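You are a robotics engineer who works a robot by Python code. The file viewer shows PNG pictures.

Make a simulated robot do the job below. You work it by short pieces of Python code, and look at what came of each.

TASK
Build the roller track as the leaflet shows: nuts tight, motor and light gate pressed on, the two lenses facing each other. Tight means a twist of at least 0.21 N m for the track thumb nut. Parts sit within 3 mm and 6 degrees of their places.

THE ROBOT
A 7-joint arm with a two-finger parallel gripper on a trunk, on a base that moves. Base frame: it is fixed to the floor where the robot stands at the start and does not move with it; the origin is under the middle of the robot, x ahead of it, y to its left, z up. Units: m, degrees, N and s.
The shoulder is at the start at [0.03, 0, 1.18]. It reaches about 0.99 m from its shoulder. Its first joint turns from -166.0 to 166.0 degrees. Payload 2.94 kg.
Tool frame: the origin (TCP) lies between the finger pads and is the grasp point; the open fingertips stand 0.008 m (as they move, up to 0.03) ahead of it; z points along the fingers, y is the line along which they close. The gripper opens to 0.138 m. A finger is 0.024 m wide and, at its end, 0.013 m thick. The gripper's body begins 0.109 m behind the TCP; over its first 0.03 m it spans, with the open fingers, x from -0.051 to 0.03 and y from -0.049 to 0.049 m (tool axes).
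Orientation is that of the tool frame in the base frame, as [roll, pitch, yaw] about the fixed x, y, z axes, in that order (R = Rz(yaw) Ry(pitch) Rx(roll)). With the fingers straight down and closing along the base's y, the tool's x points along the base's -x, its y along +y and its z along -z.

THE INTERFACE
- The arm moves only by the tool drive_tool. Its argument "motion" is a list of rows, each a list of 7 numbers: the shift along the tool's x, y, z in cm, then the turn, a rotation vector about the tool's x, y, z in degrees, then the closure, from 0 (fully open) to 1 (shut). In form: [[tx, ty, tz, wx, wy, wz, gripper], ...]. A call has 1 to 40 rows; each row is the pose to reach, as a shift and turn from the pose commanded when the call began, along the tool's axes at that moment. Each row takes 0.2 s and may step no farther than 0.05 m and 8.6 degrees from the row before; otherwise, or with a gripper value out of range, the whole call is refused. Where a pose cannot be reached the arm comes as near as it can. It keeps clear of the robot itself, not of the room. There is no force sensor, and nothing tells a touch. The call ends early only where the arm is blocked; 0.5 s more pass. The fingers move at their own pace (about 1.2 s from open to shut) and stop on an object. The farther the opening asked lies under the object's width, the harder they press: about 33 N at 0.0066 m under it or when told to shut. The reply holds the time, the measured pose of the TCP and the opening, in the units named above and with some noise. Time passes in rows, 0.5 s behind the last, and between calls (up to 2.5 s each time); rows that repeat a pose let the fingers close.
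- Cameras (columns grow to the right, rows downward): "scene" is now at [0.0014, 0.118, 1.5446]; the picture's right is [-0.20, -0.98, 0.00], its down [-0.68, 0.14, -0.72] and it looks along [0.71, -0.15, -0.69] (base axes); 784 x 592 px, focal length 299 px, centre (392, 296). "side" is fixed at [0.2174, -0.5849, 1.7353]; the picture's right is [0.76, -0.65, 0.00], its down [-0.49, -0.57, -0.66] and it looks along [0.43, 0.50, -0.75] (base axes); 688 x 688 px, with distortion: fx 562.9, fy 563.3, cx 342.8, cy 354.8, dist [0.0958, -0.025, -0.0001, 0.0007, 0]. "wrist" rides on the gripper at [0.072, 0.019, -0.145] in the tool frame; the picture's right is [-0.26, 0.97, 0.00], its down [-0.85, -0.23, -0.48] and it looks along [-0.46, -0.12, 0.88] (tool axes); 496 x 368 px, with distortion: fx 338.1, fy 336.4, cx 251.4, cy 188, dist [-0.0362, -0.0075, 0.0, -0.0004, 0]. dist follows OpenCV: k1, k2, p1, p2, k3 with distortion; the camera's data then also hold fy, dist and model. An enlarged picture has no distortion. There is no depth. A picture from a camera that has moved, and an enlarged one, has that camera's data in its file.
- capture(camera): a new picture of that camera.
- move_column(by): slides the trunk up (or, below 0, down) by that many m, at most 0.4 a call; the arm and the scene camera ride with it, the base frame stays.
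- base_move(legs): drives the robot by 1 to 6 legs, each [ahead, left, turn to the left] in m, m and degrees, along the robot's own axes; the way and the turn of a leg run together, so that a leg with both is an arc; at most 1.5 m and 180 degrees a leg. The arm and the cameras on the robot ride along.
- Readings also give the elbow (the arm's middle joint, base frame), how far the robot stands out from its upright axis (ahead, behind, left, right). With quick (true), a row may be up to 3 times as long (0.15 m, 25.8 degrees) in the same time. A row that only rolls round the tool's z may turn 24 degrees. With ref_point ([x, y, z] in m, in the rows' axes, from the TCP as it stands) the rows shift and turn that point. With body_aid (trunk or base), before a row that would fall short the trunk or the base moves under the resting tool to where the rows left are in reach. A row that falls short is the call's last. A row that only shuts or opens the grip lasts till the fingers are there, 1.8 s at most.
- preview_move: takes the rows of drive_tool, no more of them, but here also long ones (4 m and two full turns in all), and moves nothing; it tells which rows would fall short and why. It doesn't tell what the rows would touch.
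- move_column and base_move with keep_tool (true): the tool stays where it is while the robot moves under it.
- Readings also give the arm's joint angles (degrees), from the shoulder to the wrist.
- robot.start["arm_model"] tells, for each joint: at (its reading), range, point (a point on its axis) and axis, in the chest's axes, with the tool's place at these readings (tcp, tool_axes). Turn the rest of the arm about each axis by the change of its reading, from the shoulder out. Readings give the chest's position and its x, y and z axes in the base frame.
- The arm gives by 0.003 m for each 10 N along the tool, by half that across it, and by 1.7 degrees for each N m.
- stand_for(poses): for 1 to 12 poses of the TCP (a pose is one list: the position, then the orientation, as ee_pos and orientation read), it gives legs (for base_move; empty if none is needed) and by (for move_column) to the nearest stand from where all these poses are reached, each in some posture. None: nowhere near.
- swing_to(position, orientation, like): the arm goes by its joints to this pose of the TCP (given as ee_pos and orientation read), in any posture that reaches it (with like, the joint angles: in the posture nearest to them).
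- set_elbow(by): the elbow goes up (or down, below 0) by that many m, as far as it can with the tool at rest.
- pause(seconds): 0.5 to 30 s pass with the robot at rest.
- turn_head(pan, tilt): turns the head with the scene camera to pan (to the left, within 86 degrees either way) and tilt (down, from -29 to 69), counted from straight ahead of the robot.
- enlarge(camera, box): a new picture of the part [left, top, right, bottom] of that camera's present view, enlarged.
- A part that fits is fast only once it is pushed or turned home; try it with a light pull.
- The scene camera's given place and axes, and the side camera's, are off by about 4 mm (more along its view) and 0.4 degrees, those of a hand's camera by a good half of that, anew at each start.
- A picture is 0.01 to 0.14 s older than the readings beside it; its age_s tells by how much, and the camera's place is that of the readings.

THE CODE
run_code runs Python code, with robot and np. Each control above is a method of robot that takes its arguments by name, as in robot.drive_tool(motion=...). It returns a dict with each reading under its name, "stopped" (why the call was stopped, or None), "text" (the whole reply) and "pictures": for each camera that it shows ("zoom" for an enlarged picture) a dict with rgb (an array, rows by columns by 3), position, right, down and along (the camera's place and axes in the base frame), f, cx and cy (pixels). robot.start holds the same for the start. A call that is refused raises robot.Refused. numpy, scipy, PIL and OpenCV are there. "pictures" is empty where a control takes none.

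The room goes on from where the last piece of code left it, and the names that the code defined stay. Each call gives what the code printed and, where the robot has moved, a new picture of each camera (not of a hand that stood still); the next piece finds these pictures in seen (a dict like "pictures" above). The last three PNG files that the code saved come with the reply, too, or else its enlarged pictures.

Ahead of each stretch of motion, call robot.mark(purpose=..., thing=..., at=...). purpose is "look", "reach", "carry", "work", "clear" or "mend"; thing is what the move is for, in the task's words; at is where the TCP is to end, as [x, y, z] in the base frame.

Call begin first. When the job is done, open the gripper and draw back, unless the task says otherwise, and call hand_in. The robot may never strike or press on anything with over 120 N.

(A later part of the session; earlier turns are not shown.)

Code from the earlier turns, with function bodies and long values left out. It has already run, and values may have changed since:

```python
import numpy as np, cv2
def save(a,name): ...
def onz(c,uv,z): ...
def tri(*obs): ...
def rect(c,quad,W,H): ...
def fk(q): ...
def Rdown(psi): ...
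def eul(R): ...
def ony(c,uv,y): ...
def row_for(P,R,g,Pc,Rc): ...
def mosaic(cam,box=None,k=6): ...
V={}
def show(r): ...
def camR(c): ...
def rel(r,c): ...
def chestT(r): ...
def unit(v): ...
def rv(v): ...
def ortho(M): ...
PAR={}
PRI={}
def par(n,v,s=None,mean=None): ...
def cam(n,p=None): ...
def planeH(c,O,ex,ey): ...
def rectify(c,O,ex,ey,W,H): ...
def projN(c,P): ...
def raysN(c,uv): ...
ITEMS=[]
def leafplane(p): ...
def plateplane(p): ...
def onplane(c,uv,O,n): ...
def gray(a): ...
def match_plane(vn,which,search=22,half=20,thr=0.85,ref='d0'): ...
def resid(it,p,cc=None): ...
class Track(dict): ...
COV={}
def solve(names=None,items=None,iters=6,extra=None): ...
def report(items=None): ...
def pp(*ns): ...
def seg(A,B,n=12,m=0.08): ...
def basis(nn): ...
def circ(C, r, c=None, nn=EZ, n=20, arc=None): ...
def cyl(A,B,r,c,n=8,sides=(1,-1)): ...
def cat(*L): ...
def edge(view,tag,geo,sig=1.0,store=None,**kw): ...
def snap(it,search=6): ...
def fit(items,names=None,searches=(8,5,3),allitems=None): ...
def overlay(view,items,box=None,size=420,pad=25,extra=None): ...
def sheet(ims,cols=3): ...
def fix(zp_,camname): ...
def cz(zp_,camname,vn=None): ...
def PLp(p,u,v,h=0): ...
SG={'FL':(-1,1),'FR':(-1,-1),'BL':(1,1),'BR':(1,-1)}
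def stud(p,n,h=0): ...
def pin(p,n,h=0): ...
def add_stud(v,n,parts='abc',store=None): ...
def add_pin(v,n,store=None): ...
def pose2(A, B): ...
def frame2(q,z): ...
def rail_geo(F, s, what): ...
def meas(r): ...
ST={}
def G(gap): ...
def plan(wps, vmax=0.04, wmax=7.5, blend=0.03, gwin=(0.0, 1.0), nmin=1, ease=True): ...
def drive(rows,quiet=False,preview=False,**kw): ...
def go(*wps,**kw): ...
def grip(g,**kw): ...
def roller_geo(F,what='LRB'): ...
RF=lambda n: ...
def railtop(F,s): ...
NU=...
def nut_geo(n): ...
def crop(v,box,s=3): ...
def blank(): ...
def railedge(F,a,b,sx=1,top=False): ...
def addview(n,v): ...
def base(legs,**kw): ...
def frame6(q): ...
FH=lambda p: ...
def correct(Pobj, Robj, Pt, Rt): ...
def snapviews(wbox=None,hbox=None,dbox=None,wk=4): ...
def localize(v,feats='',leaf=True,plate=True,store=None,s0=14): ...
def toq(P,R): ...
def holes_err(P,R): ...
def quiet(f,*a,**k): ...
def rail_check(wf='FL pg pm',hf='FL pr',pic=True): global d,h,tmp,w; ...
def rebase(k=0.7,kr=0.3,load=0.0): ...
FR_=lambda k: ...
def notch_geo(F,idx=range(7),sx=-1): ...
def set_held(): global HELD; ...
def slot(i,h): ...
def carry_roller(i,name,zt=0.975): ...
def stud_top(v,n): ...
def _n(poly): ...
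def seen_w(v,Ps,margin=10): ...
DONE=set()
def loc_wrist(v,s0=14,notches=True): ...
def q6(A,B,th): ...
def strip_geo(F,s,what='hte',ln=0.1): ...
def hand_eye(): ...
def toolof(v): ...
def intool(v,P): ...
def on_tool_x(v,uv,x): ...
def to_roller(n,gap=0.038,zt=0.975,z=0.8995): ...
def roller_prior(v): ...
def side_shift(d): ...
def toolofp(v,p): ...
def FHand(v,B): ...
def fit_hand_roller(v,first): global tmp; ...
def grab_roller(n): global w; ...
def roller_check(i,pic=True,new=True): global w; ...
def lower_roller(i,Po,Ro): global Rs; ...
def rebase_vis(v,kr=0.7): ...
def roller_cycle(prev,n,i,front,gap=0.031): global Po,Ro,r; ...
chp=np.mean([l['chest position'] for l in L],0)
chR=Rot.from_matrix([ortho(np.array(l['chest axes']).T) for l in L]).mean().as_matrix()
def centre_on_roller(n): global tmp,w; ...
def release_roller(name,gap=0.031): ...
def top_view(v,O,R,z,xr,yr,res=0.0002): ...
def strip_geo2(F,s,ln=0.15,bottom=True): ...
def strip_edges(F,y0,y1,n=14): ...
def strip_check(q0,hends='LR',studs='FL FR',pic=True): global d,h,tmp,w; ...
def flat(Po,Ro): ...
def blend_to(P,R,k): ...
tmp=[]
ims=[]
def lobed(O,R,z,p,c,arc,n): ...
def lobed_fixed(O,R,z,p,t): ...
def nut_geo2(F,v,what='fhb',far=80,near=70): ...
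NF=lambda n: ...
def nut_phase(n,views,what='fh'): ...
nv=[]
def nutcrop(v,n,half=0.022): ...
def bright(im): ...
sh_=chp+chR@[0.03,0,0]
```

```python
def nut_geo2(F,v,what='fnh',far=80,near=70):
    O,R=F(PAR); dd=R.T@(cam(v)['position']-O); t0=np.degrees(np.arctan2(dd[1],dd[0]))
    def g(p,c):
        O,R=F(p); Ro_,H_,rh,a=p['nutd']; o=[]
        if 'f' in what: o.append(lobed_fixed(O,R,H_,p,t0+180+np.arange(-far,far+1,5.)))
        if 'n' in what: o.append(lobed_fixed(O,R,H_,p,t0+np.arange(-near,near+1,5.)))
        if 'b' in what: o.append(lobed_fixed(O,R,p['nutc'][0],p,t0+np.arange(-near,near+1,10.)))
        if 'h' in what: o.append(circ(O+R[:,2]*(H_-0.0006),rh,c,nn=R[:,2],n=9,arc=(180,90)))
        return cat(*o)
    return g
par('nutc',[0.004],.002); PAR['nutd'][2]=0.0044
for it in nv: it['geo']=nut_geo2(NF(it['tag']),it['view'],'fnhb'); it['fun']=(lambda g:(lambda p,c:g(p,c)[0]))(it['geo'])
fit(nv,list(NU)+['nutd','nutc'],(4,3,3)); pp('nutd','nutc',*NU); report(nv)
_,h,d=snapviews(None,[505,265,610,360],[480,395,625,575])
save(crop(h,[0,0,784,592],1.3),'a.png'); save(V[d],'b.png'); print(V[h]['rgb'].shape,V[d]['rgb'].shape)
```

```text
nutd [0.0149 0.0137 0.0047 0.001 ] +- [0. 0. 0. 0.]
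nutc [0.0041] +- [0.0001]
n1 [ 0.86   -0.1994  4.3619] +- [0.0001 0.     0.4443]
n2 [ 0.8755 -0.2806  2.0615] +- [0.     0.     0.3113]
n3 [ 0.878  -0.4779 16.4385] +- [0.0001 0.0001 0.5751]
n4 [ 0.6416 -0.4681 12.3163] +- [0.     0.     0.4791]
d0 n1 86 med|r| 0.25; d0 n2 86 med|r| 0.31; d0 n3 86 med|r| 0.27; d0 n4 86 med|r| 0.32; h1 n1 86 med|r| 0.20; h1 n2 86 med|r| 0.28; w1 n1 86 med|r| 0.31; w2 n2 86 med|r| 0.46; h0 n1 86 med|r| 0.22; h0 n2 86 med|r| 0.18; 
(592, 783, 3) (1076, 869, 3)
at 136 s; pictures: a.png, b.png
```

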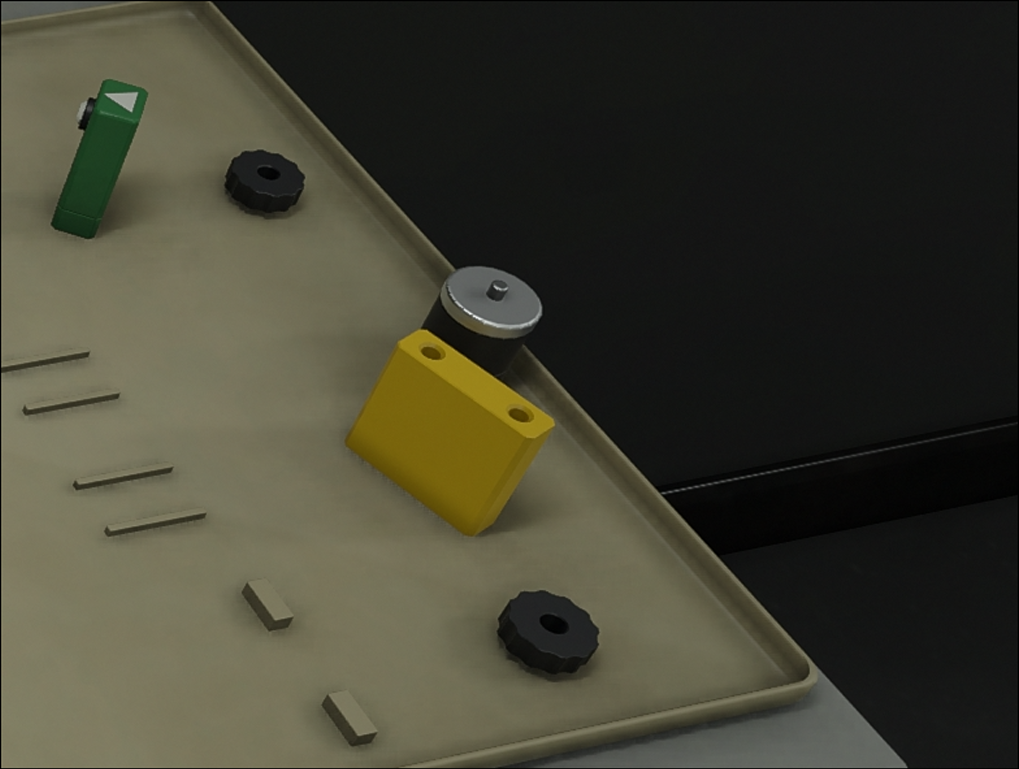

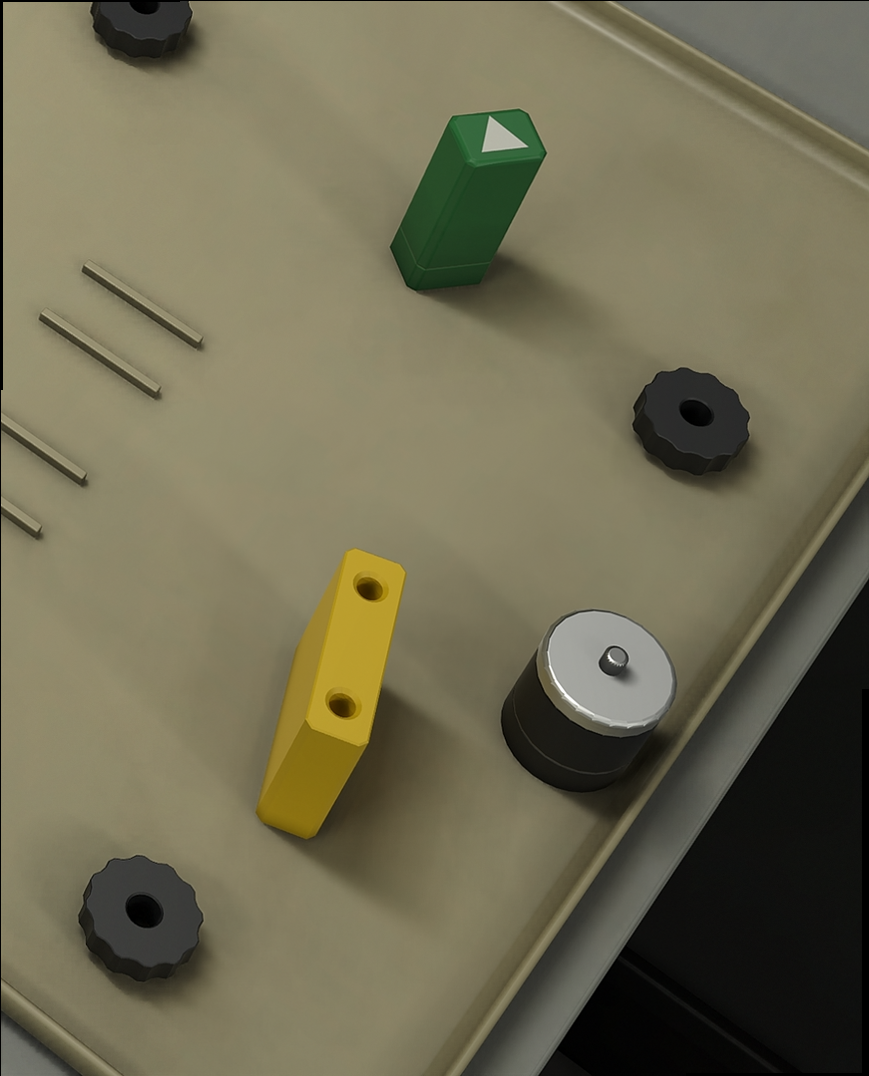

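```python
hT,dT=h,d
t_=[]; 
for n in('n3','n4'): edge(hT,n,nut_geo2(NF(n),hT,'fnh'),store=t_)
fit(t_,['v_'+hT],(5,3,3)); report(t_); ITEMS.extend(nv+t_)
TP={}
for n,(a,b) in dict(stopN=((520,413),(343,704)),stopF=((432,351),(370,586)),shaft=((499,285),(616,655)),gtip=((105,96),(490,116)),gb1=((138,91),(529,147)),gb2=((134,111),(482,152))).items():
    TP[n],e=tri((cam(hT),np.array(a)/1.3),(cam(dT),b)); print(n,TP[n],e)
robot.mark(purpose='clear',thing='cover strip',at=[float(ST['P'][0]),float(ST['P'][1]),0.975])
r=drive([(ST['P']+[0,0,0.001],ST['R'],G(0.0315))]*2)
def to_nut(n,psi,zt=0.985,gap=0.042,dz=0.0):
    tgt=np.r_[PAR[n][:2],PAR['zt'][0]+0.004+0.0272+dz]; Rg=Rdown(psi)
    robot.mark(purpose='reach',thing='thumb nut',at=[float(x) for x in tgt])
    return go((np.r_[ST['P'][:2],zt],ST['R'],ST['g']),(np.r_[tgt[:2],zt],Rg,G(gap)),(tgt,Rg,G(gap)),blend=0.035)
r=to_nut('n4',PAR['n4'][2]+15)
blank()
```

```text
h37 n3 71 med|r| 0.26; h37 n4 71 med|r| 0.21; 
stopN [ 0.7026 -0.4725  0.9212] [0.2, 0.2]
stopF [ 0.7351 -0.4569  0.9214] [0.1, 0.1]
shaft [ 0.7743 -0.5094  0.9107] [0.1, 0.1]
gtip [ 0.8781 -0.3905  0.9309] [0.4, 0.4]
gb1 [ 0.8775 -0.4041  0.9317] [0.3, 0.3]
gb2 [ 0.865  -0.3967  0.9326] [0.1, 0.1]
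t 136.7 P [0.6791 0.2299 0.9298] dP mm [ 1.9  0.5 -1. ] dR [-0.07 -0.1   0.31] gap 0.0311 q [-18.7, 38.4, 9.2, 100.9, -8.9, 41.4, -55.6] chestz 1.1799
t 142.1 P [ 0.6425 -0.4685  0.8988] dP mm [ 0.9 -0.4  2.2] dR [ 0.18  0.09 -0.02] gap 0.0415 q [46.8, 52.5, -10.2, 78.9, 10.8, 49.6, -82.1] chestz 1.1792
at 142 s; pictures: scene, wrist, side, z.png
```

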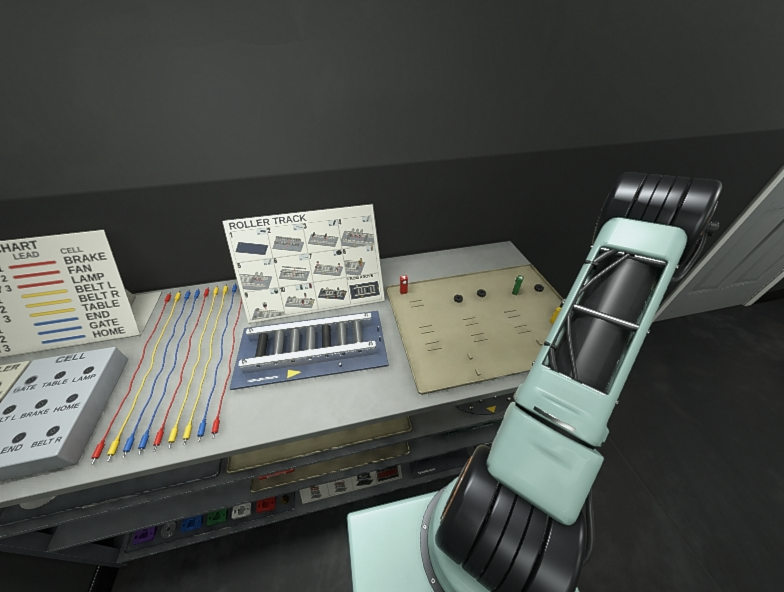

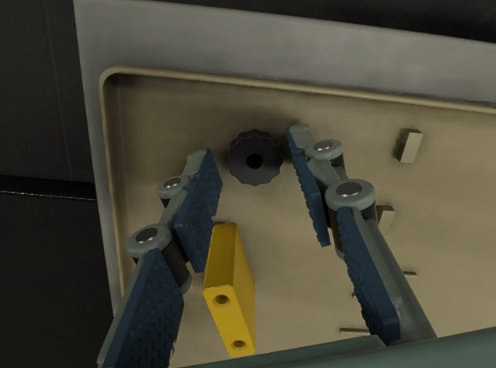

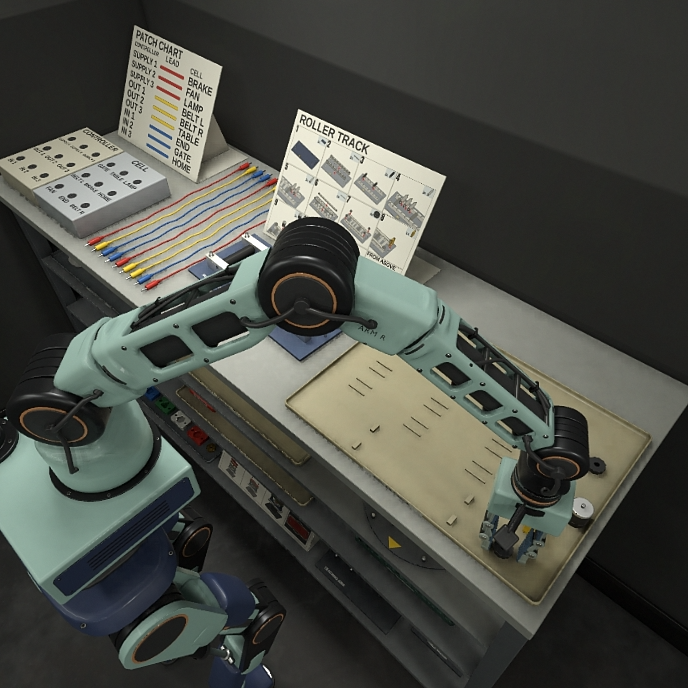

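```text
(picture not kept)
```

```python
w,h,_=snapviews([190,110,320,368],[222,230,392,395],None,wk=5)
B_UP=np.diag([1.,-1,-1])
def FN(v):
    def F(p):
        P_,R_=toolofp(v,p); q=p['hand']; return P_+R_@q[:3],R_@rv([q[3],q[4],0])@B_UP@rv([0,0,q[5]])
    return F
def nut_in_tool(v,P0_,ph0,sz=0.0008,what='fnh',searches=(14,9,5,3,3),sxy=0.002,phases=(0,),far=80,near=70):
    global tmp
    best=[]
    for dp in phases:
        par('hand',np.r_[P0_,0,0,ph0+dp],[sxy,sxy,sz,.2,.2,10]); t_=[]
        edge(v,'nut',nut_geo2(FN(v),v,what,far,near),store=t_,thr=1.5,sig=2.0)
        fit(t_,['hand'],searches); it=t_[0]
        best.append((np.mean(np.minimum(abs(resid(it,PAR)),1.5)+(it['w']==0)*1.0),PAR['hand'].copy(),t_))
    best.sort(key=lambda b:b[0]); PAR['hand']=best[0][1]; tmp=best[0][2]
    print('nut in tool',PAR['hand'],'+-',COV['hand'][:3],'score %.2f'%best[0][0]); return PAR['hand'].copy()
def expect_nut(v,n):
    O,R=NF(n)(PAR); Pt_,Rt_=toolof(v); M=(Rt_@B_UP).T@R
    return Rt_.T@(O-Pt_),np.degrees(np.arctan2(M[1,0],M[0,0]))
e0,ph=expect_nut(w,'n4'); print(e0,ph)
q=nut_in_tool(w,e0,ph)
im1=bright(overlay(w,tmp,size=500,pad=40))
quiet(localize,h,'pr sf sb')
tk=[]
for k,sx_ in(('cF',-1),('cB',1)):
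    P_=PLp(PAR,sx_*PAR['st'][0],0,0.028); par(k,np.r_[P_,0,0,PAR['pl'][2]],[.0005,.0005,.002,.5,.02,.3])
    edge(h,k,strip_edges(lambda p,k=k:frame6(p[k]),-0.145,0.145,20),store=tk)
fit(tk,['cF','cB'],(5,3,3)); pp('cF','cB'); print(PAR['zp']+0.028); report(tk)
U=projN(cam(h),np.array([PLp(PAR,0.09,0.19,0.05),PLp(PAR,-0.09,-0.19,0),PLp(PAR,-0.09,0.19,0),PLp(PAR,0.09,-0.19,0.05)]))
save(im1,'a.png'); save(overlay(h,tk,box=[U[:,0].min()-10,U[:,1].min()-10,U[:,0].max()+10,U[:,1].max()+10],size=1200),'b.png')
```

```text
[0.0004 0.0008 0.0332] 165.02700498287467
nut in tool [  0.0005   0.0009   0.0338   0.0051   0.0682 164.8648] +- [0.0002 0.0001 0.0004] score 0.38
cF [ 0.6774  0.25    0.9002 -0.0395 -0.0009  3.5483] +- [0.0005 0.0005 0.0006 0.3121 0.02   0.2358]
cB [ 0.7812  0.2564  0.9002 -0.0263 -0.0009  3.5379] +- [0.0005 0.0005 0.0005 0.2767 0.02   0.2519]
[0.8991]
h38 cF 40 med|r| 0.28; h38 cB 40 med|r| 0.25;
at 142 s; pictures: a.png, b.png
```

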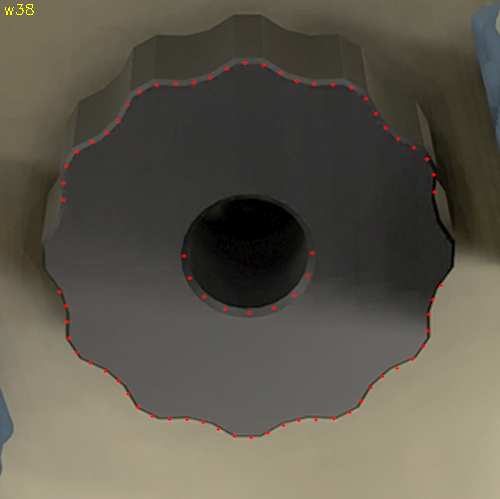

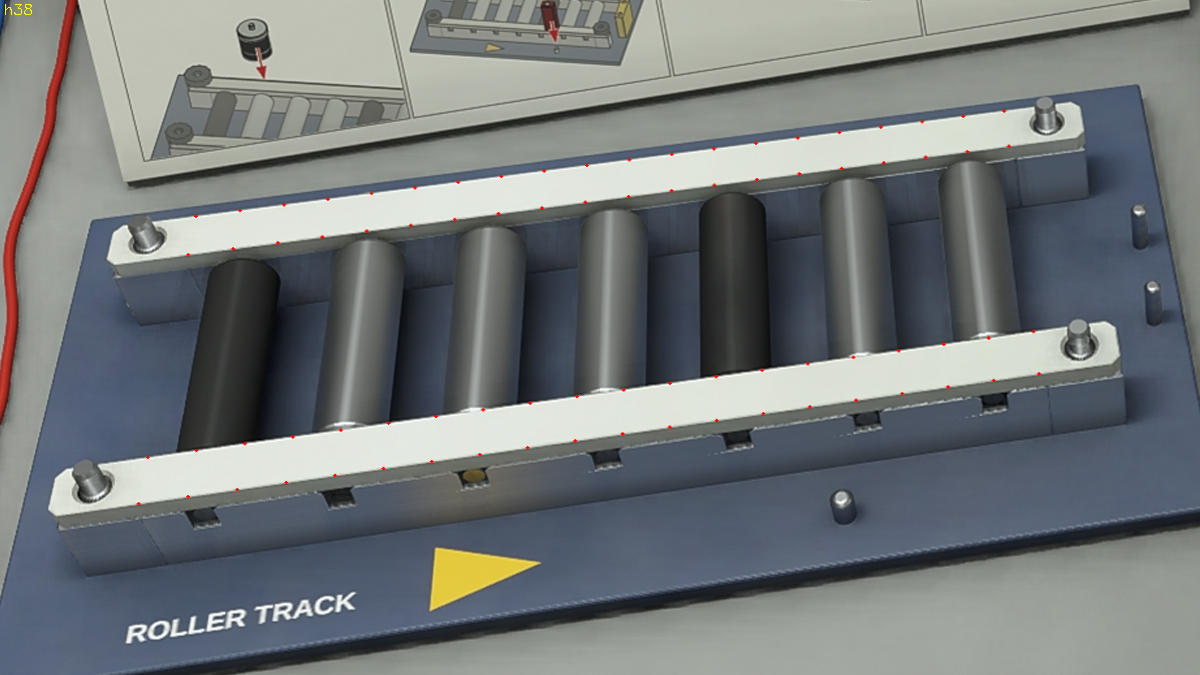

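```python
hK=h
r=grip(1.0)
w,_,_=snapviews([200,110,310,210],None,None,wk=5)
q=nut_in_tool(w,[q[0],-0.0005,q[2]],q[5],sz=0.0004,far=55,near=55)
NUTQ=q.copy()
im1=bright(overlay(w,tmp,size=400,pad=40))
# roller body length from an earlier close view
par('body',[0.041,0.0105],[.003,.002]); t_=[]
def body_end(F,s):
    def g(p,c):
        O,R=F(p); ax=R[:,1]; facing=(c['position']-(O+s*0.04*ax))@(s*ax)>0
        return circ(O+s*p['body'][0]*ax,p['body'][1],c,nn=ax,n=9,arc=(180 if facing else 0,60))
    return g
edge('w10','a',body_end(RF('sa'),-1),store=t_); edge('w10','b',body_end(RF('sa'),1),store=t_); edge('w2','c',body_end(RF('sb_'),-1),store=t_); edge('w4','d',body_end(RF('sa'),-1),store=t_)
fit(t_,['body'],(10,6,4)); pp('body'); report(t_)
save(np.hstack([im1,overlay('w10',t_[:1],size=400,pad=60),overlay('w10',t_[1:2],size=400,pad=60)]),'a.png')
```

```text
t 142.9 P [ 0.6426 -0.4685  0.8988] dP mm [ 1.  -0.4  2.2] dR [ 0.18  0.09 -0.02] gap 0.0293 q [46.8, 52.5, -10.2, 78.9, 10.8, 49.6, -82.1] chestz 1.1792
nut in tool [  0.0004  -0.0006   0.034   -0.0206   0.0504 165.7985] +- [0.0002 0.0001 0.0003] score 0.35
body [0.0417 0.0102] +- [0.0001 0.0001]
w10 a 9 med|r| 0.40; w10 b 9 med|r| 1.96; w2 c 9 med|r| 0.20; w4 d 9 med|r| 0.33;
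at 143 s; pictures: scene, wrist, side, a.png
```

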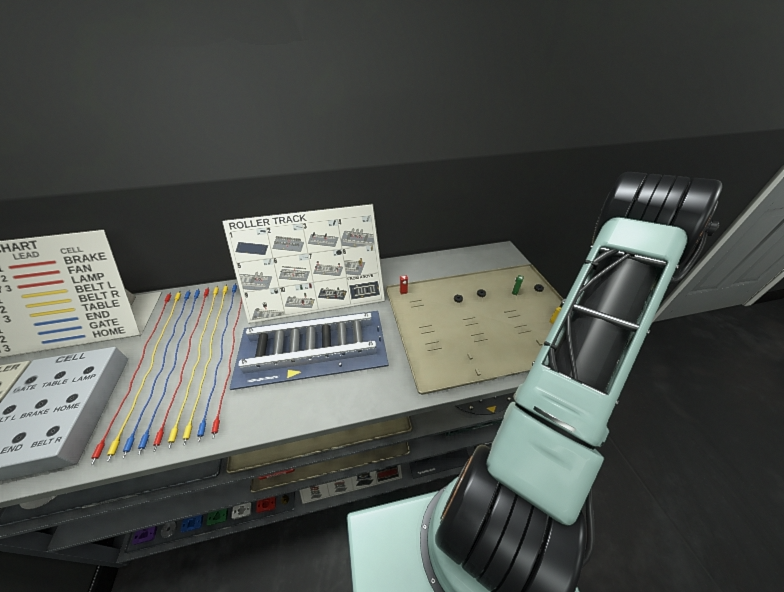

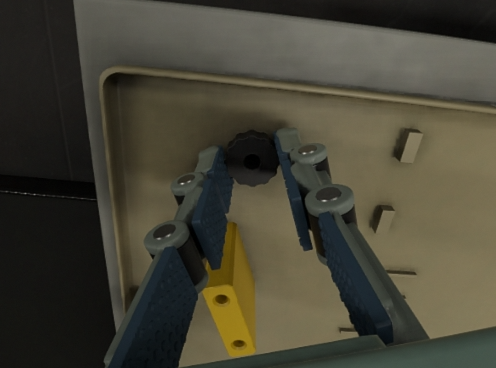

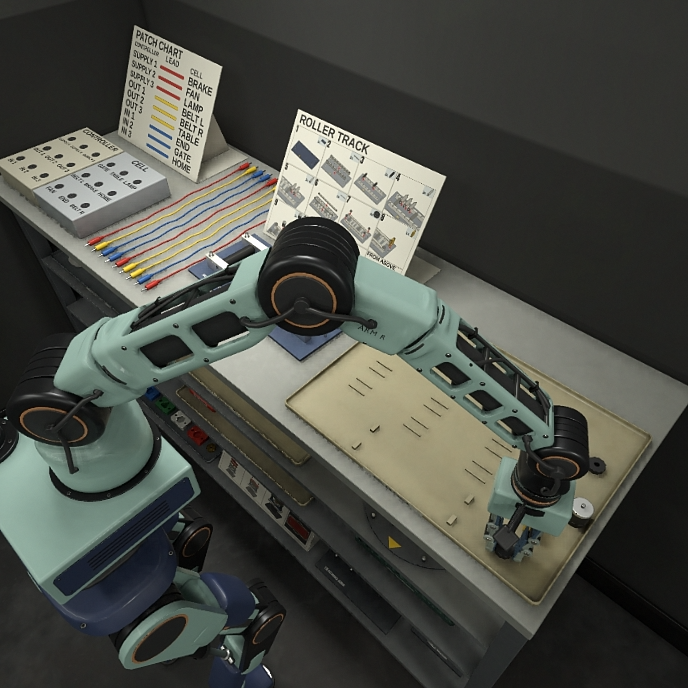

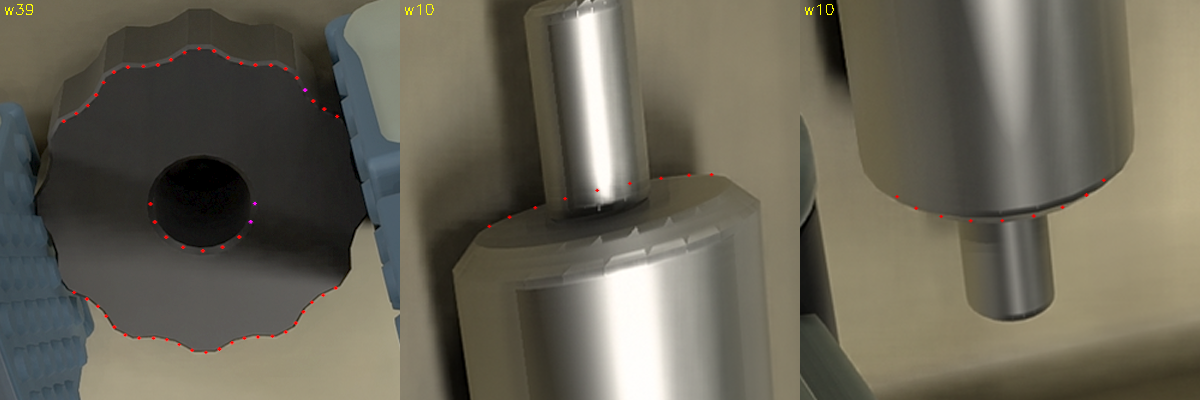

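```python
def az_of(P):
    p_,R_=chestT(ST['last']); s_=p_+R_@[0.03,0,0]; return float(np.degrees(np.arctan2(P[1]-s_[1],P[0]-s_[0])))
def psi_of(R): return float(np.degrees(np.arctan2(-R[1,0],-R[0,0])))
def carry_nut(sn,psi_from,j7=-150,zt=0.995,hover=0.006):
    global PSI
    S_=stud(PAR,sn,0.046+hover); PSI=az_of(S_)-j7; Rc=Rdown(PSI)
    Pc=S_-Rc@(NUTQ[:3]*[1,1,1]-[0.0003,-0.0005,0])
    robot.mark(purpose='carry',thing='thumb nut',at=[float(Pc[0]),float(Pc[1]),float(Pc[2]-hover)])
    mid=(np.r_[ST['P'][:2],zt]+np.r_[Pc[:2],zt])/2
    rows=plan([(np.r_[ST['P'][:2],zt],ST['R'],1),(mid,Rdown((psi_from+PSI)/2),1),(np.r_[Pc[:2],zt-0.005],Rc,1),(Pc,Rc,1)],blend=0.03,wmax=8)
    print(len(rows),PSI)
    return drive(rows)
r=carry_nut('FR',psi_of(ST['R']))
```

```text
23 165.11107180676598
t 148.0 P [0.6887 0.09   0.9573] dP mm [ 1.6 -0.4  0.2] dR [ 0.26 -0.17  0.19] gap 0.0293 q [8.8, 31.5, 22.9, 110.5, -17.6, 41.3, -135.4] chestz 1.1797
at 148 s; pictures: scene, wrist, side
```

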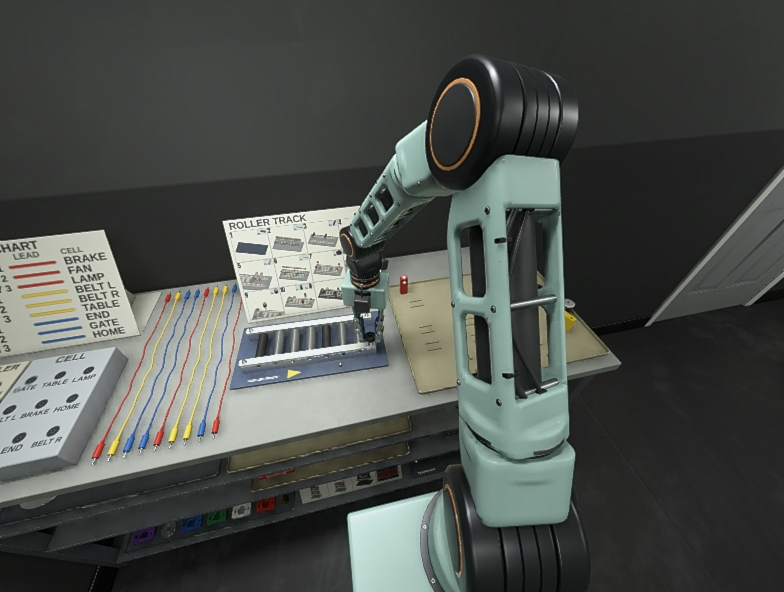

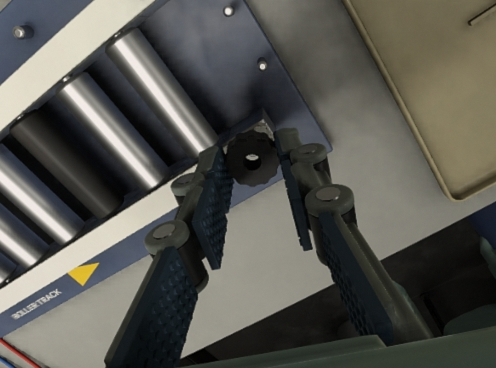

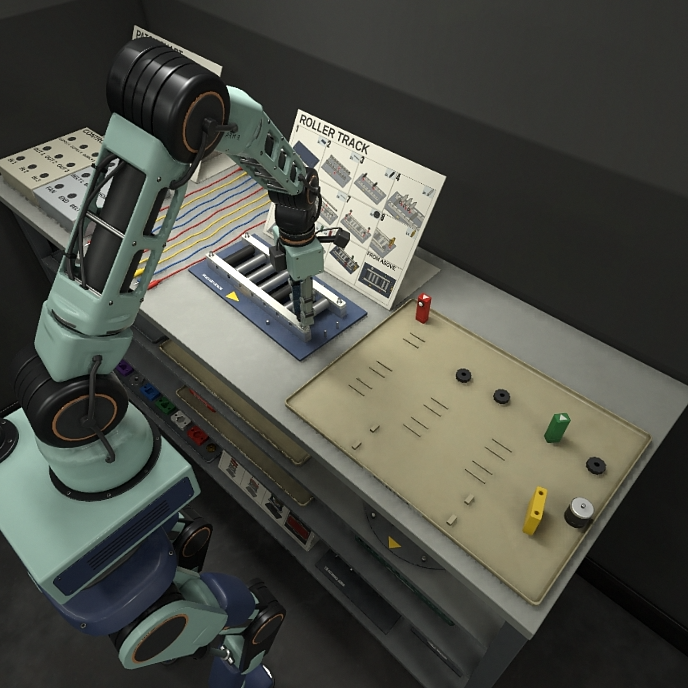

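```python
MASKN=[_n([(400,262),(362,276),(305,335),(262,420),(180,700),(335,700),(392,515),(408,490),(428,380)]),
      _n([(495,232),(545,228),(596,282),(645,368),(795,625),(690,650),(555,460),(525,400)]),
      _n([(400,228),(505,228),(510,340),(405,340)]),_n([(300,665),(685,596),(950,578),(950,800),(300,800)])]
MASK=MASKN
def vis_pts(v,P,margin=10):
    return np.array([seen_w(v,p_,margin) for p_ in P])
def masked(v,geo,margin=12):
    P_,_=geo(PAR,cam(v)); m=vis_pts(v,P_,margin)
    return (lambda p,c:tuple(a[m] for a in geo(p,c))) if m.sum()>=3 else None
def plate_edges(which):
    def g(p,c):
        a,b=p['pld']; o=[]
        if 'F' in which: o.append(seg(PLp(p,-a,b),PLp(p,-a,-b),30,.02))
        if 'B' in which: o.append(seg(PLp(p,a,b),PLp(p,a,-b),30,.02))
        if 'L' in which: o.append(seg(PLp(p,-a,b),PLp(p,a,b),16,.04))
        if 'R' in which: o.append(seg(PLp(p,-a,-b),PLp(p,a,-b),16,.04))
        return cat(*o)
    return g
def loc_wrist2(v,pins=('pr','sf','sb','pg','pm'),studs=(),leaf=True,s0=14,verbose=True):
    mine=lambda:[it for it in ITEMS if it['view']==v]
    a=match_plane(v,'leaf',search=s0) if leaf else 0; b=match_plane(v,'plate',search=s0,half=16)
    for it in mine(): it['c']=10
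    if mine(): solve(['v_'+v],mine())
    for it in mine(): it['c']=1.5
    its=[]; cp=cam(v)['position']
    for n in studs:
        if seen_w(v,[stud(PAR,n,0.046)]): its.append(stud_top(v,n))
    for n in pins:
        if n in DONE or not seen_w(v,[pin(PAR,n,0),pin(PAR,n,0.015)]): continue
        # skip pins that the rails hide
        P_=pin(PAR,n,0); ts=np.linspace(0,1,200)[:,None]; L_=(P_+ts*(cp-P_)-PLp(PAR,0,0))@rv([0,0,PAR['pl'][2]])
        if ((abs(L_[:,0])<0.066)&(abs(L_[:,1])<0.177)&(L_[:,2]<0.037)).any(): continue
        its+=add_pin(v,n)
    for k in('cF','cB'):
        g=masked(v,strip_edges(lambda p,k=k:frame6(p[k]),-0.14,0.14,16))
        if g: its.append(edge(v,k,g,sig=2.5))
    fit(its,['v_'+v],(5,4,3) if a+b>=4 else (12,8,5,3),mine())
    if verbose: print(v,a,b,PAR['v_'+v],COV['v_'+v][:3]); report(mine())
    return mine()
def nut_vs_stud(v,sn):
    O,R=FN(v)(PAR); e=O-stud(PAR,sn,0.046); print('nut bottom - stud top mm',np.round(e*1000,2),'tilt',np.round(np.degrees(R[:2,2]),2)); return O,R
w,h,d=snapviews([0,0,496,368],[310,260,440,395],[250,275,365,390],wk=4)
its=loc_wrist2(w,leaf=False,studs=('FL','BL','BR'))
q=nut_in_tool(w,NUTQ[:3],NUTQ[5],sz=0.0002,far=55,near=55,searches=(5,3,3))
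O,R=nut_vs_stud(w,'FR')
save(overlay(w,its+tmp,box=[0,0,1990,1480],size=900,extra=circ(stud(PAR,'FR',0.046),0.0029,n=12)[0]),'a.png')
quiet(localize,h,'pr')
t_=[]
for v in(h,d): edge(v,'nut',nut_geo2(FN(w),v,'fnhb'),store=t_)
save(np.hstack([bright(overlay(it['view'],[it],box=nutcrop(it['view'],O,0.03),size=500,extra=circ(stud(PAR,'FR',0.046),0.0029,n=12)[0])) for it in t_]),'b.png')
```

```text
w40 0 6 [ 0.0006 -0.0004 -0.0003  0.0086  0.1544  0.1087] [0.0002 0.0002 0.0002]
w40 plate 12 med|r| 0.17; w40 sfa 15 med|r| 0.17; w40 sba 15 med|r| 0.20; w40 pga 11 med|r| 0.34; w40 cF 18 med|r| 1.24; w40 cB 10 med|r| 2.36; 
nut in tool [  0.0004  -0.0007   0.034   -0.0251  -0.0034 166.6447] +- [0.0001 0.0001 0.0002] score 0.35
nut bottom - stud top mm [ 1.87 -0.27  6.64] tilt [ 0.03 -0.1 ]
at 148 s; pictures: a.png, b.png
```

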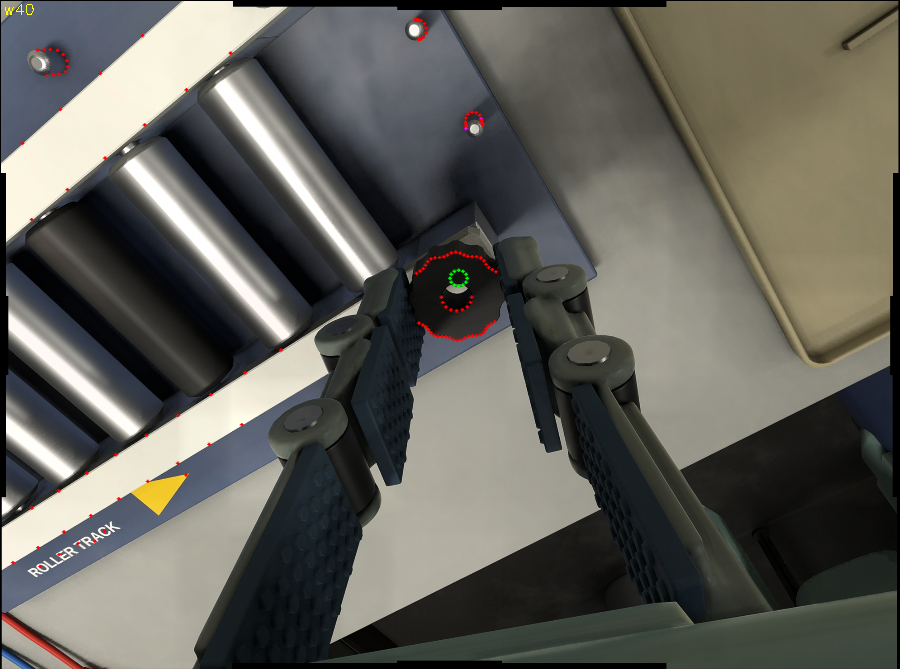

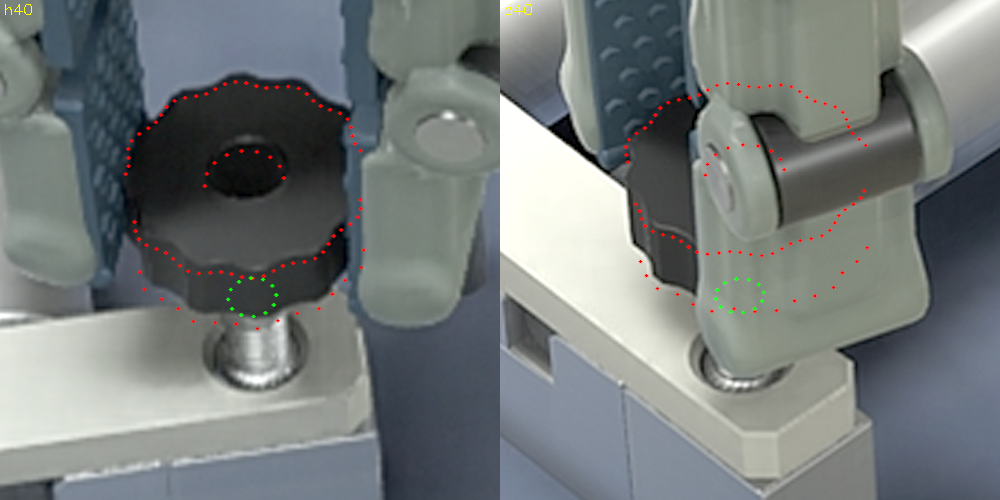

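```python
ITEMS.extend(tk)
for k in('cF','cB'): PRI[k][0][2]=PAR['zp'][0]+0.028; PRI[k][1][2]=0.0003; PAR[k][2]=PAR['zp'][0]+0.028
def strip_far_edges(k,v,y0=-0.14,y1=0.14,n=16):
    return strip_edges(lambda p:frame6(p[k]),y0,y1,n)
tw=[it for it in ITEMS if it['view']==w]
par('hand',PAR['hand'],[.002,.002,.002,.2,.2,10])
t_=[]; edge(w,'nut',nut_geo2(FN(w),w,'fn',55,55),store=t_,thr=1.5,sig=4.0); edge(h,'nut',nut_geo2(FN(w),h,'fnhb',60,50),store=t_,thr=1.5)
fit(t_+[it for it in tw+tk if 'geo' in it],['hand','v_'+w,'cF','cB'],(6,4,3,3),tw+tk+t_)
pp('hand','v_'+w,'cF','cB'); report(tw+t_)
O,R=nut_vs_stud(w,'FR')
save(np.hstack([bright(overlay(it['view'],[it],box=nutcrop(it['view'],O+[0,0,0.008],0.024),size=500,extra=circ(stud(PAR,'FR',0.046),0.0029,n=12)[0])) for it in t_]),'b.png')
```

```text
hand [  0.001   -0.0005   0.0329  -0.0234  -0.0025 166.2052] +- [0.0001 0.0001 0.0002 0.1951 0.1876 0.9121]
v_w40 [ 0.0008 -0.0004 -0.0002  0.021   0.1135  0.0848] +- [0.0002 0.0002 0.0002 0.0403 0.0518 0.0315]
cF [ 0.6773  0.25    0.9002 -0.0031 -0.0008  3.5725] +- [0.0001 0.0005 0.0001 0.1289 0.02   0.0916]
cB [ 0.7816  0.2565  0.8997 -0.381  -0.0009  3.1976] +- [0.0002 0.0005 0.0002 0.1586 0.02   0.1266]
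w40 plate 12 med|r| 0.14; w40 sfa 15 med|r| 0.17; w40 sba 15 med|r| 0.11; w40 pga 11 med|r| 0.28; w40 cF 18 med|r| 0.91; w40 cB 10 med|r| 1.00; w40 nut 46 med|r| 0.39; h40 nut 66 med|r| 0.21; 
nut bottom - stud top mm [ 2.39 -0.7   7.57] tilt [-0.01 -0.14]
at 148 s; pictures: b.png
```

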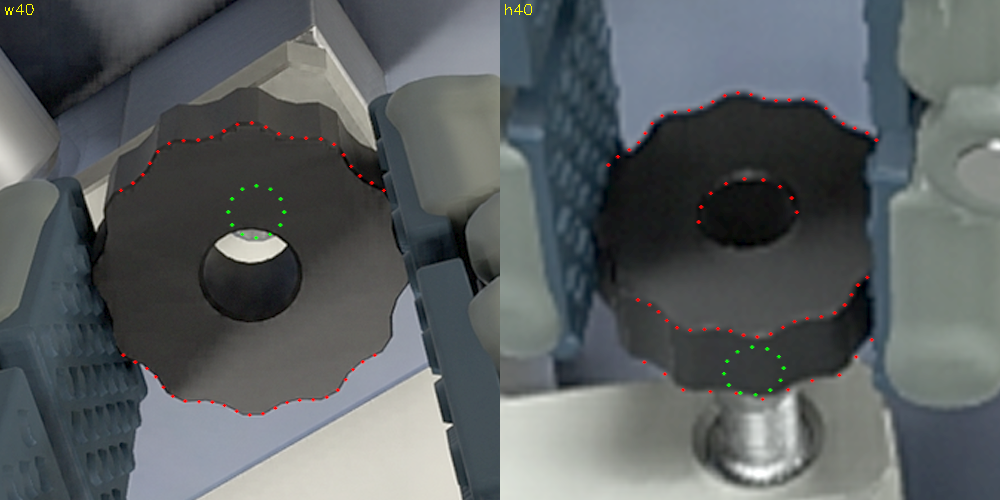

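```python
NUTQ=PAR['hand'].copy()
# calibrate the nut's radius as the wrist camera sees it, for later wrist-only fits
NUTD_FAR=PAR['nutd'].copy()
par('nutw',[0.0148,0.001],[.0005,.0003])
class PW(dict):
    pass
def nut_geo_w(F,v,far=55,near=55):
    O,R=F(PAR); dd=R.T@(cam(v)['position']-O); t0=np.degrees(np.arctan2(dd[1],dd[0]))
    def g(p,c):
        O,R=F(p); pp_={'nutd':[p['nutw'][0],0,0,p['nutw'][1]]}; H_=p['nutd'][1]
        return cat(lobed_fixed(O,R,H_,pp_,t0+180+np.arange(-far,far+1,5.)),lobed_fixed(O,R,H_,pp_,t0+np.arange(-near,near+1,5.)))
    return g
t2_=[]; edge(w,'nut',nut_geo_w(FN(w),w),store=t2_,thr=1.5); fit(t2_,['nutw'],(4,3,3)); pp('nutw'); report(t2_)
def nut_in_tool(v,P0_,ph0,sz=0.0008,searches=(14,9,5,3,3),sxy=0.002,phases=(0,),far=55,near=55):
    global tmp
    best=[]
    for dp in phases:
        par('hand',np.r_[P0_,0,0,ph0+dp],[sxy,sxy,sz,.2,.2,10]); t_=[]
        edge(v,'nut',nut_geo_w(FN(v),v,far,near),store=t_,thr=1.5,sig=1.5)
        fit(t_,['hand'],searches); it=t_[0]
        best.append((np.mean(np.minimum(abs(resid(it,PAR)),1.5)+(it['w']==0)*1.0),PAR['hand'].copy(),t_))
    best.sort(key=lambda b:b[0]); PAR['hand']=best[0][1]; tmp=best[0][2]
    print('nut in tool',PAR['hand'],'+-',COV['hand'][:3],'score %.2f'%best[0][0]); return PAR['hand'].copy()
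e=stud(PAR,'FR',0.046+0.0015)-O
r=go((ST['P']+e,ST['R'],1),vmax=0.005)
w,h,d=snapviews([0,0,496,368],[310,260,440,395],None,wk=4)
its=loc_wrist2(w,leaf=False,studs=('FL','BL','BR'))
q=nut_in_tool(w,NUTQ[:3],NUTQ[5],sz=0.0002,searches=(5,3,3))
O,R=nut_vs_stud(w,'FR')
quiet(localize,h,'pr'); t_=[]; edge(h,'nut',nut_geo2(FN(w),h,'fnhb',60,50),store=t_,thr=1.5)
save(np.hstack([bright(overlay(it['view'],[it],box=nutcrop(it['view'],O+[0,0,0.008],0.024),size=500,extra=circ(stud(PAR,'FR',0.046),0.0029,n=12)[0])) for it in tmp+t_]),'b.png')
```

```text
nutw [0.015 0.001] +- [0.0001 0.0001]
w40 nut 46 med|r| 0.24; 
t 148.8 P [0.6851 0.0904 0.9498] dP mm [ 0.3 -0.7 -1.2] dR [-0.29  0.08  0.19] gap 0.0293 q [7.8, 32.1, 22.3, 111.0, -18.4, 40.6, -134.3] chestz 1.1797
w41 0 6 [-0.0002 -0.0006 -0.0006 -0.0202 -0.1201  0.0789] [0.0002 0.0003 0.0002]
w41 plate 12 med|r| 0.10; w41 sfa 15 med|r| 0.89; w41 sba 15 med|r| 0.00; w41 cF 17 med|r| 1.11; w41 cB 8 med|r| 0.28; 
nut in tool [  0.001   -0.0005   0.0329  -0.0621  -0.002  166.1772] +- [0.0001 0.0001 0.0002] score 0.29
nut bottom - stud top mm [-0.95 -0.24  0.21] tilt [0.07 0.29]
Traceback (most recent call last):
  File "code82", line 32, in <module>
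    save(np.hstack([bright(overlay(it['view'],[it],box=nutcrop(it['view'],O+[0,0,0.008],0.024),size=500,extra=circ(stud(PAR,'FR',0.046),0.0029,n=12)[0])) for it in tmp+t_]),'b.png')
         ~~~~~~~~~^^^^^^^^^^^^^^^^^^^^^^^^^^^^^^^^^^^^^^^^^^^^^^^^^^^^^^^^^^^^^^^^^^^^^^^^^^^^^^^^^^^^^^^^^^^^^^^^^^^^^^^^^^^^^^^^^^^^^^^^^^^^^^^^^^^^^^^^^^^^^^^^^^^^^^^^^^
ValueError: all the input array dimensions except for the concatenation axis must match exactly, but along dimension 0, the array at index 0 has size 499 and the array at index 1 has size 500
at 149 s; pictures: scene, wrist, side, 859_zoom.png, 860_zoom.png, 861_zoom.png
```

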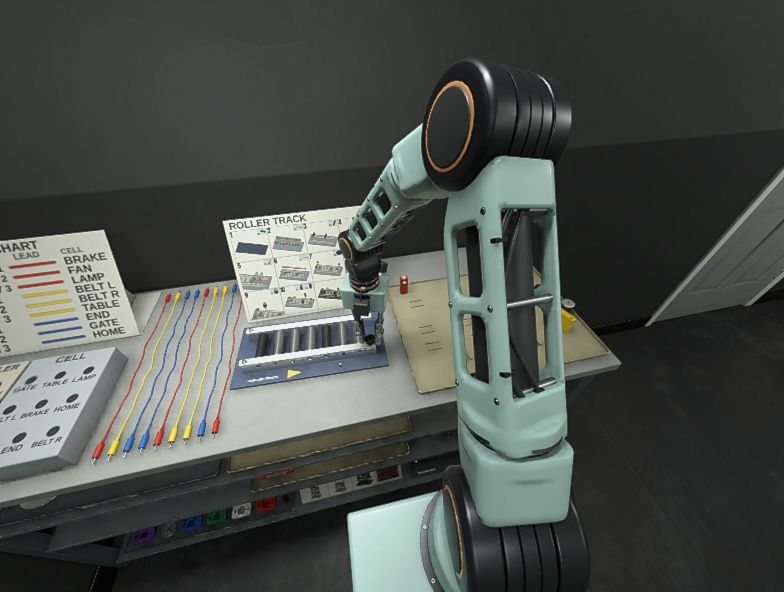

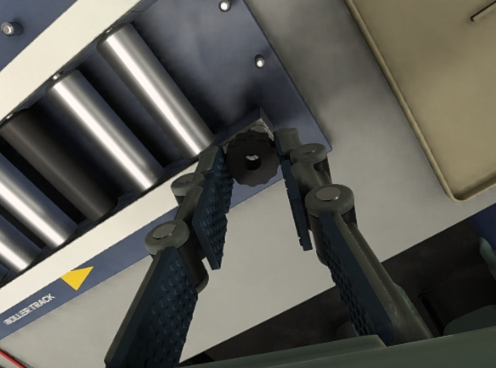

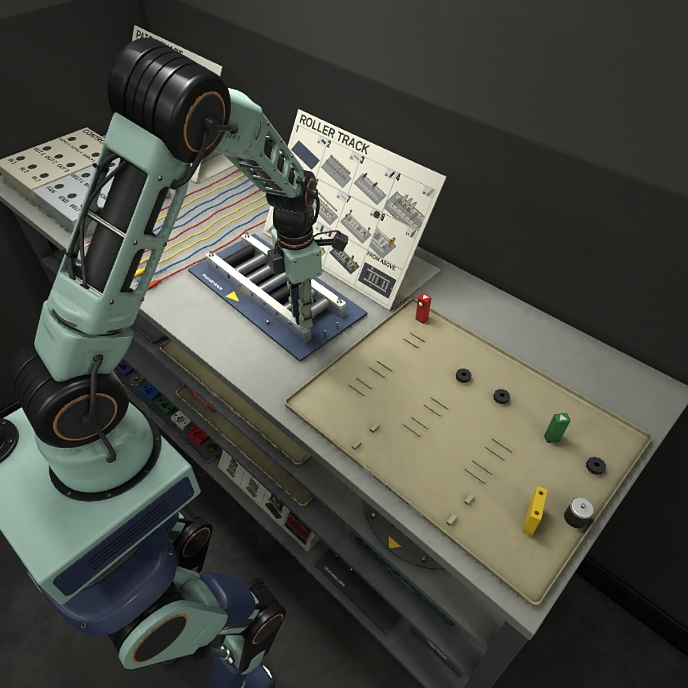

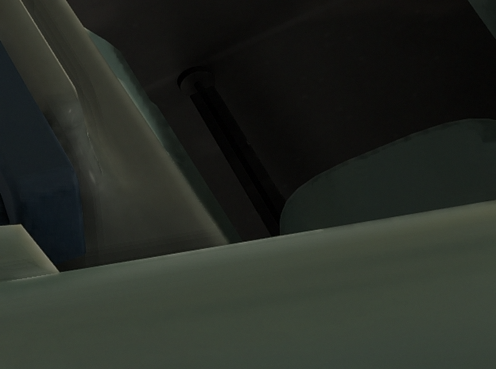

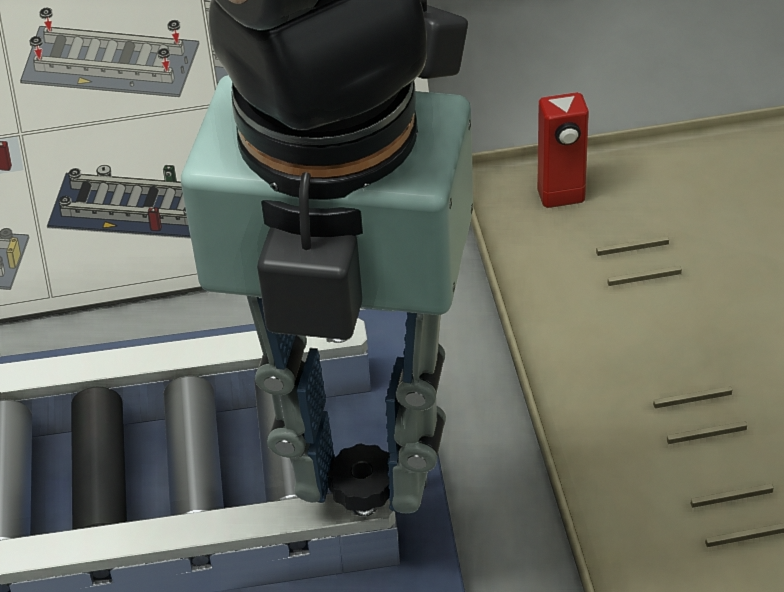

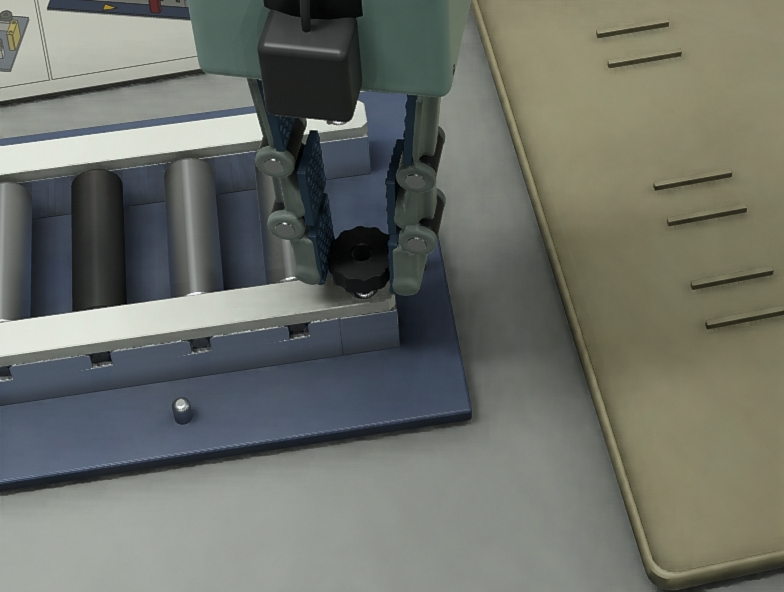

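```python
def pin_top(v,n,store=None):
    k=1 if n[0]=='s' else 0
    return edge(v,n+'t',lambda p,c:circ(pin(p,n,p['pinh'][k]),p['pint'][k],c,n=10),store=store)
pt=[]
for v,ns_ in {'w1':'pr pg sf sb','w5':'pr sf sb','w6':'pg','w9':'pr','w13':'pr sf sb','h1':'pr sf sb pg pm','d0':'pr sf sb pg pm','w40':'sf sb pg'}.items():
    for n in ns_.split(): pt.append(pin_top(v,n))
PAR['pinh'][:]=[0.011,0.020]; PAR['pint'][:]=[0.002,0.002]
fit(pt,['pinh','pint'],(5,4,3,3)); pp('pinh','pint'); report(pt)
pe=[]
for v,wh in(('w1','BR'),('w5','FR'),('w9','F'),('w11','L'),('w25','R'),('w40','F'),('w40','R'),('h1','B'),('h38','BL'),('d0','BL')):
    g=masked(v,plate_edges(wh)) if v[0]=='w' else plate_edges(wh)
    if g: pe.append(edge(v,'pe'+wh,g,sig=2.0,store=[]))
fit(pe,['pld'],(7,5,3)); pp('pld'); report(pe)
save(sheet([overlay(it['view'],[it],size=160,pad=14) for it in pt],8),'a.png')
```

```text
pinh [0.0109 0.0198] +- [0.0001 0.0001]
pint [0.0019 0.0016] +- [0. 0.]
w1 prt 10 med|r| 0.32; w1 pgt 10 med|r| 0.36; w1 sft 10 med|r| 0.30; w1 sbt 10 med|r| 0.21; w5 prt 10 med|r| 0.46; w5 sft 10 med|r| 0.18; w5 sbt 10 med|r| 0.23; w6 pgt 10 med|r| 0.59; w9 prt 10 med|r| 1.63; w13 prt 10 med|r| 0.41; w13 sft 10 med|r| 0.59; w13 sbt 10 med|r| 0.55; h1 prt 10 med|r| 0.53; h1 sft 10 med|r| 0.48; h1 sbt 10 med|r| 0.45; h1 pgt 10 med|r| 0.50; h1 pmt 10 med|r| 0.50; d0 prt 10 med|r| 0.46; d0 sft 10 med|r| 0.64; d0 sbt 10 med|r| 0.77; d0 pgt 10 med|r| 0.43; d0 pmt 10 med|r| 0.21; w40 sft 10 med|r| 0.34; w40 sbt 10 med|r| 0.22; w40 pgt 10 med|r| 0.58; 
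pld [0.0993 0.1995] +- [0.0001 0.0001]
w1 peBR 16 med|r| 0.23; w5 peFR 41 med|r| 0.16; w9 peF 8 med|r| 1.21; w11 peL 12 med|r| 0.21; w25 peR 9 med|r| 0.23; w40 peF 16 med|r| 0.40; w40 peR 9 med|r| 0.39; h1 peB 30 med|r| 0.37; h38 peBL 46 med|r| 0.42; d0 peBL 46 med|r| 0.19;
at 149 s; pictures: a.png
```

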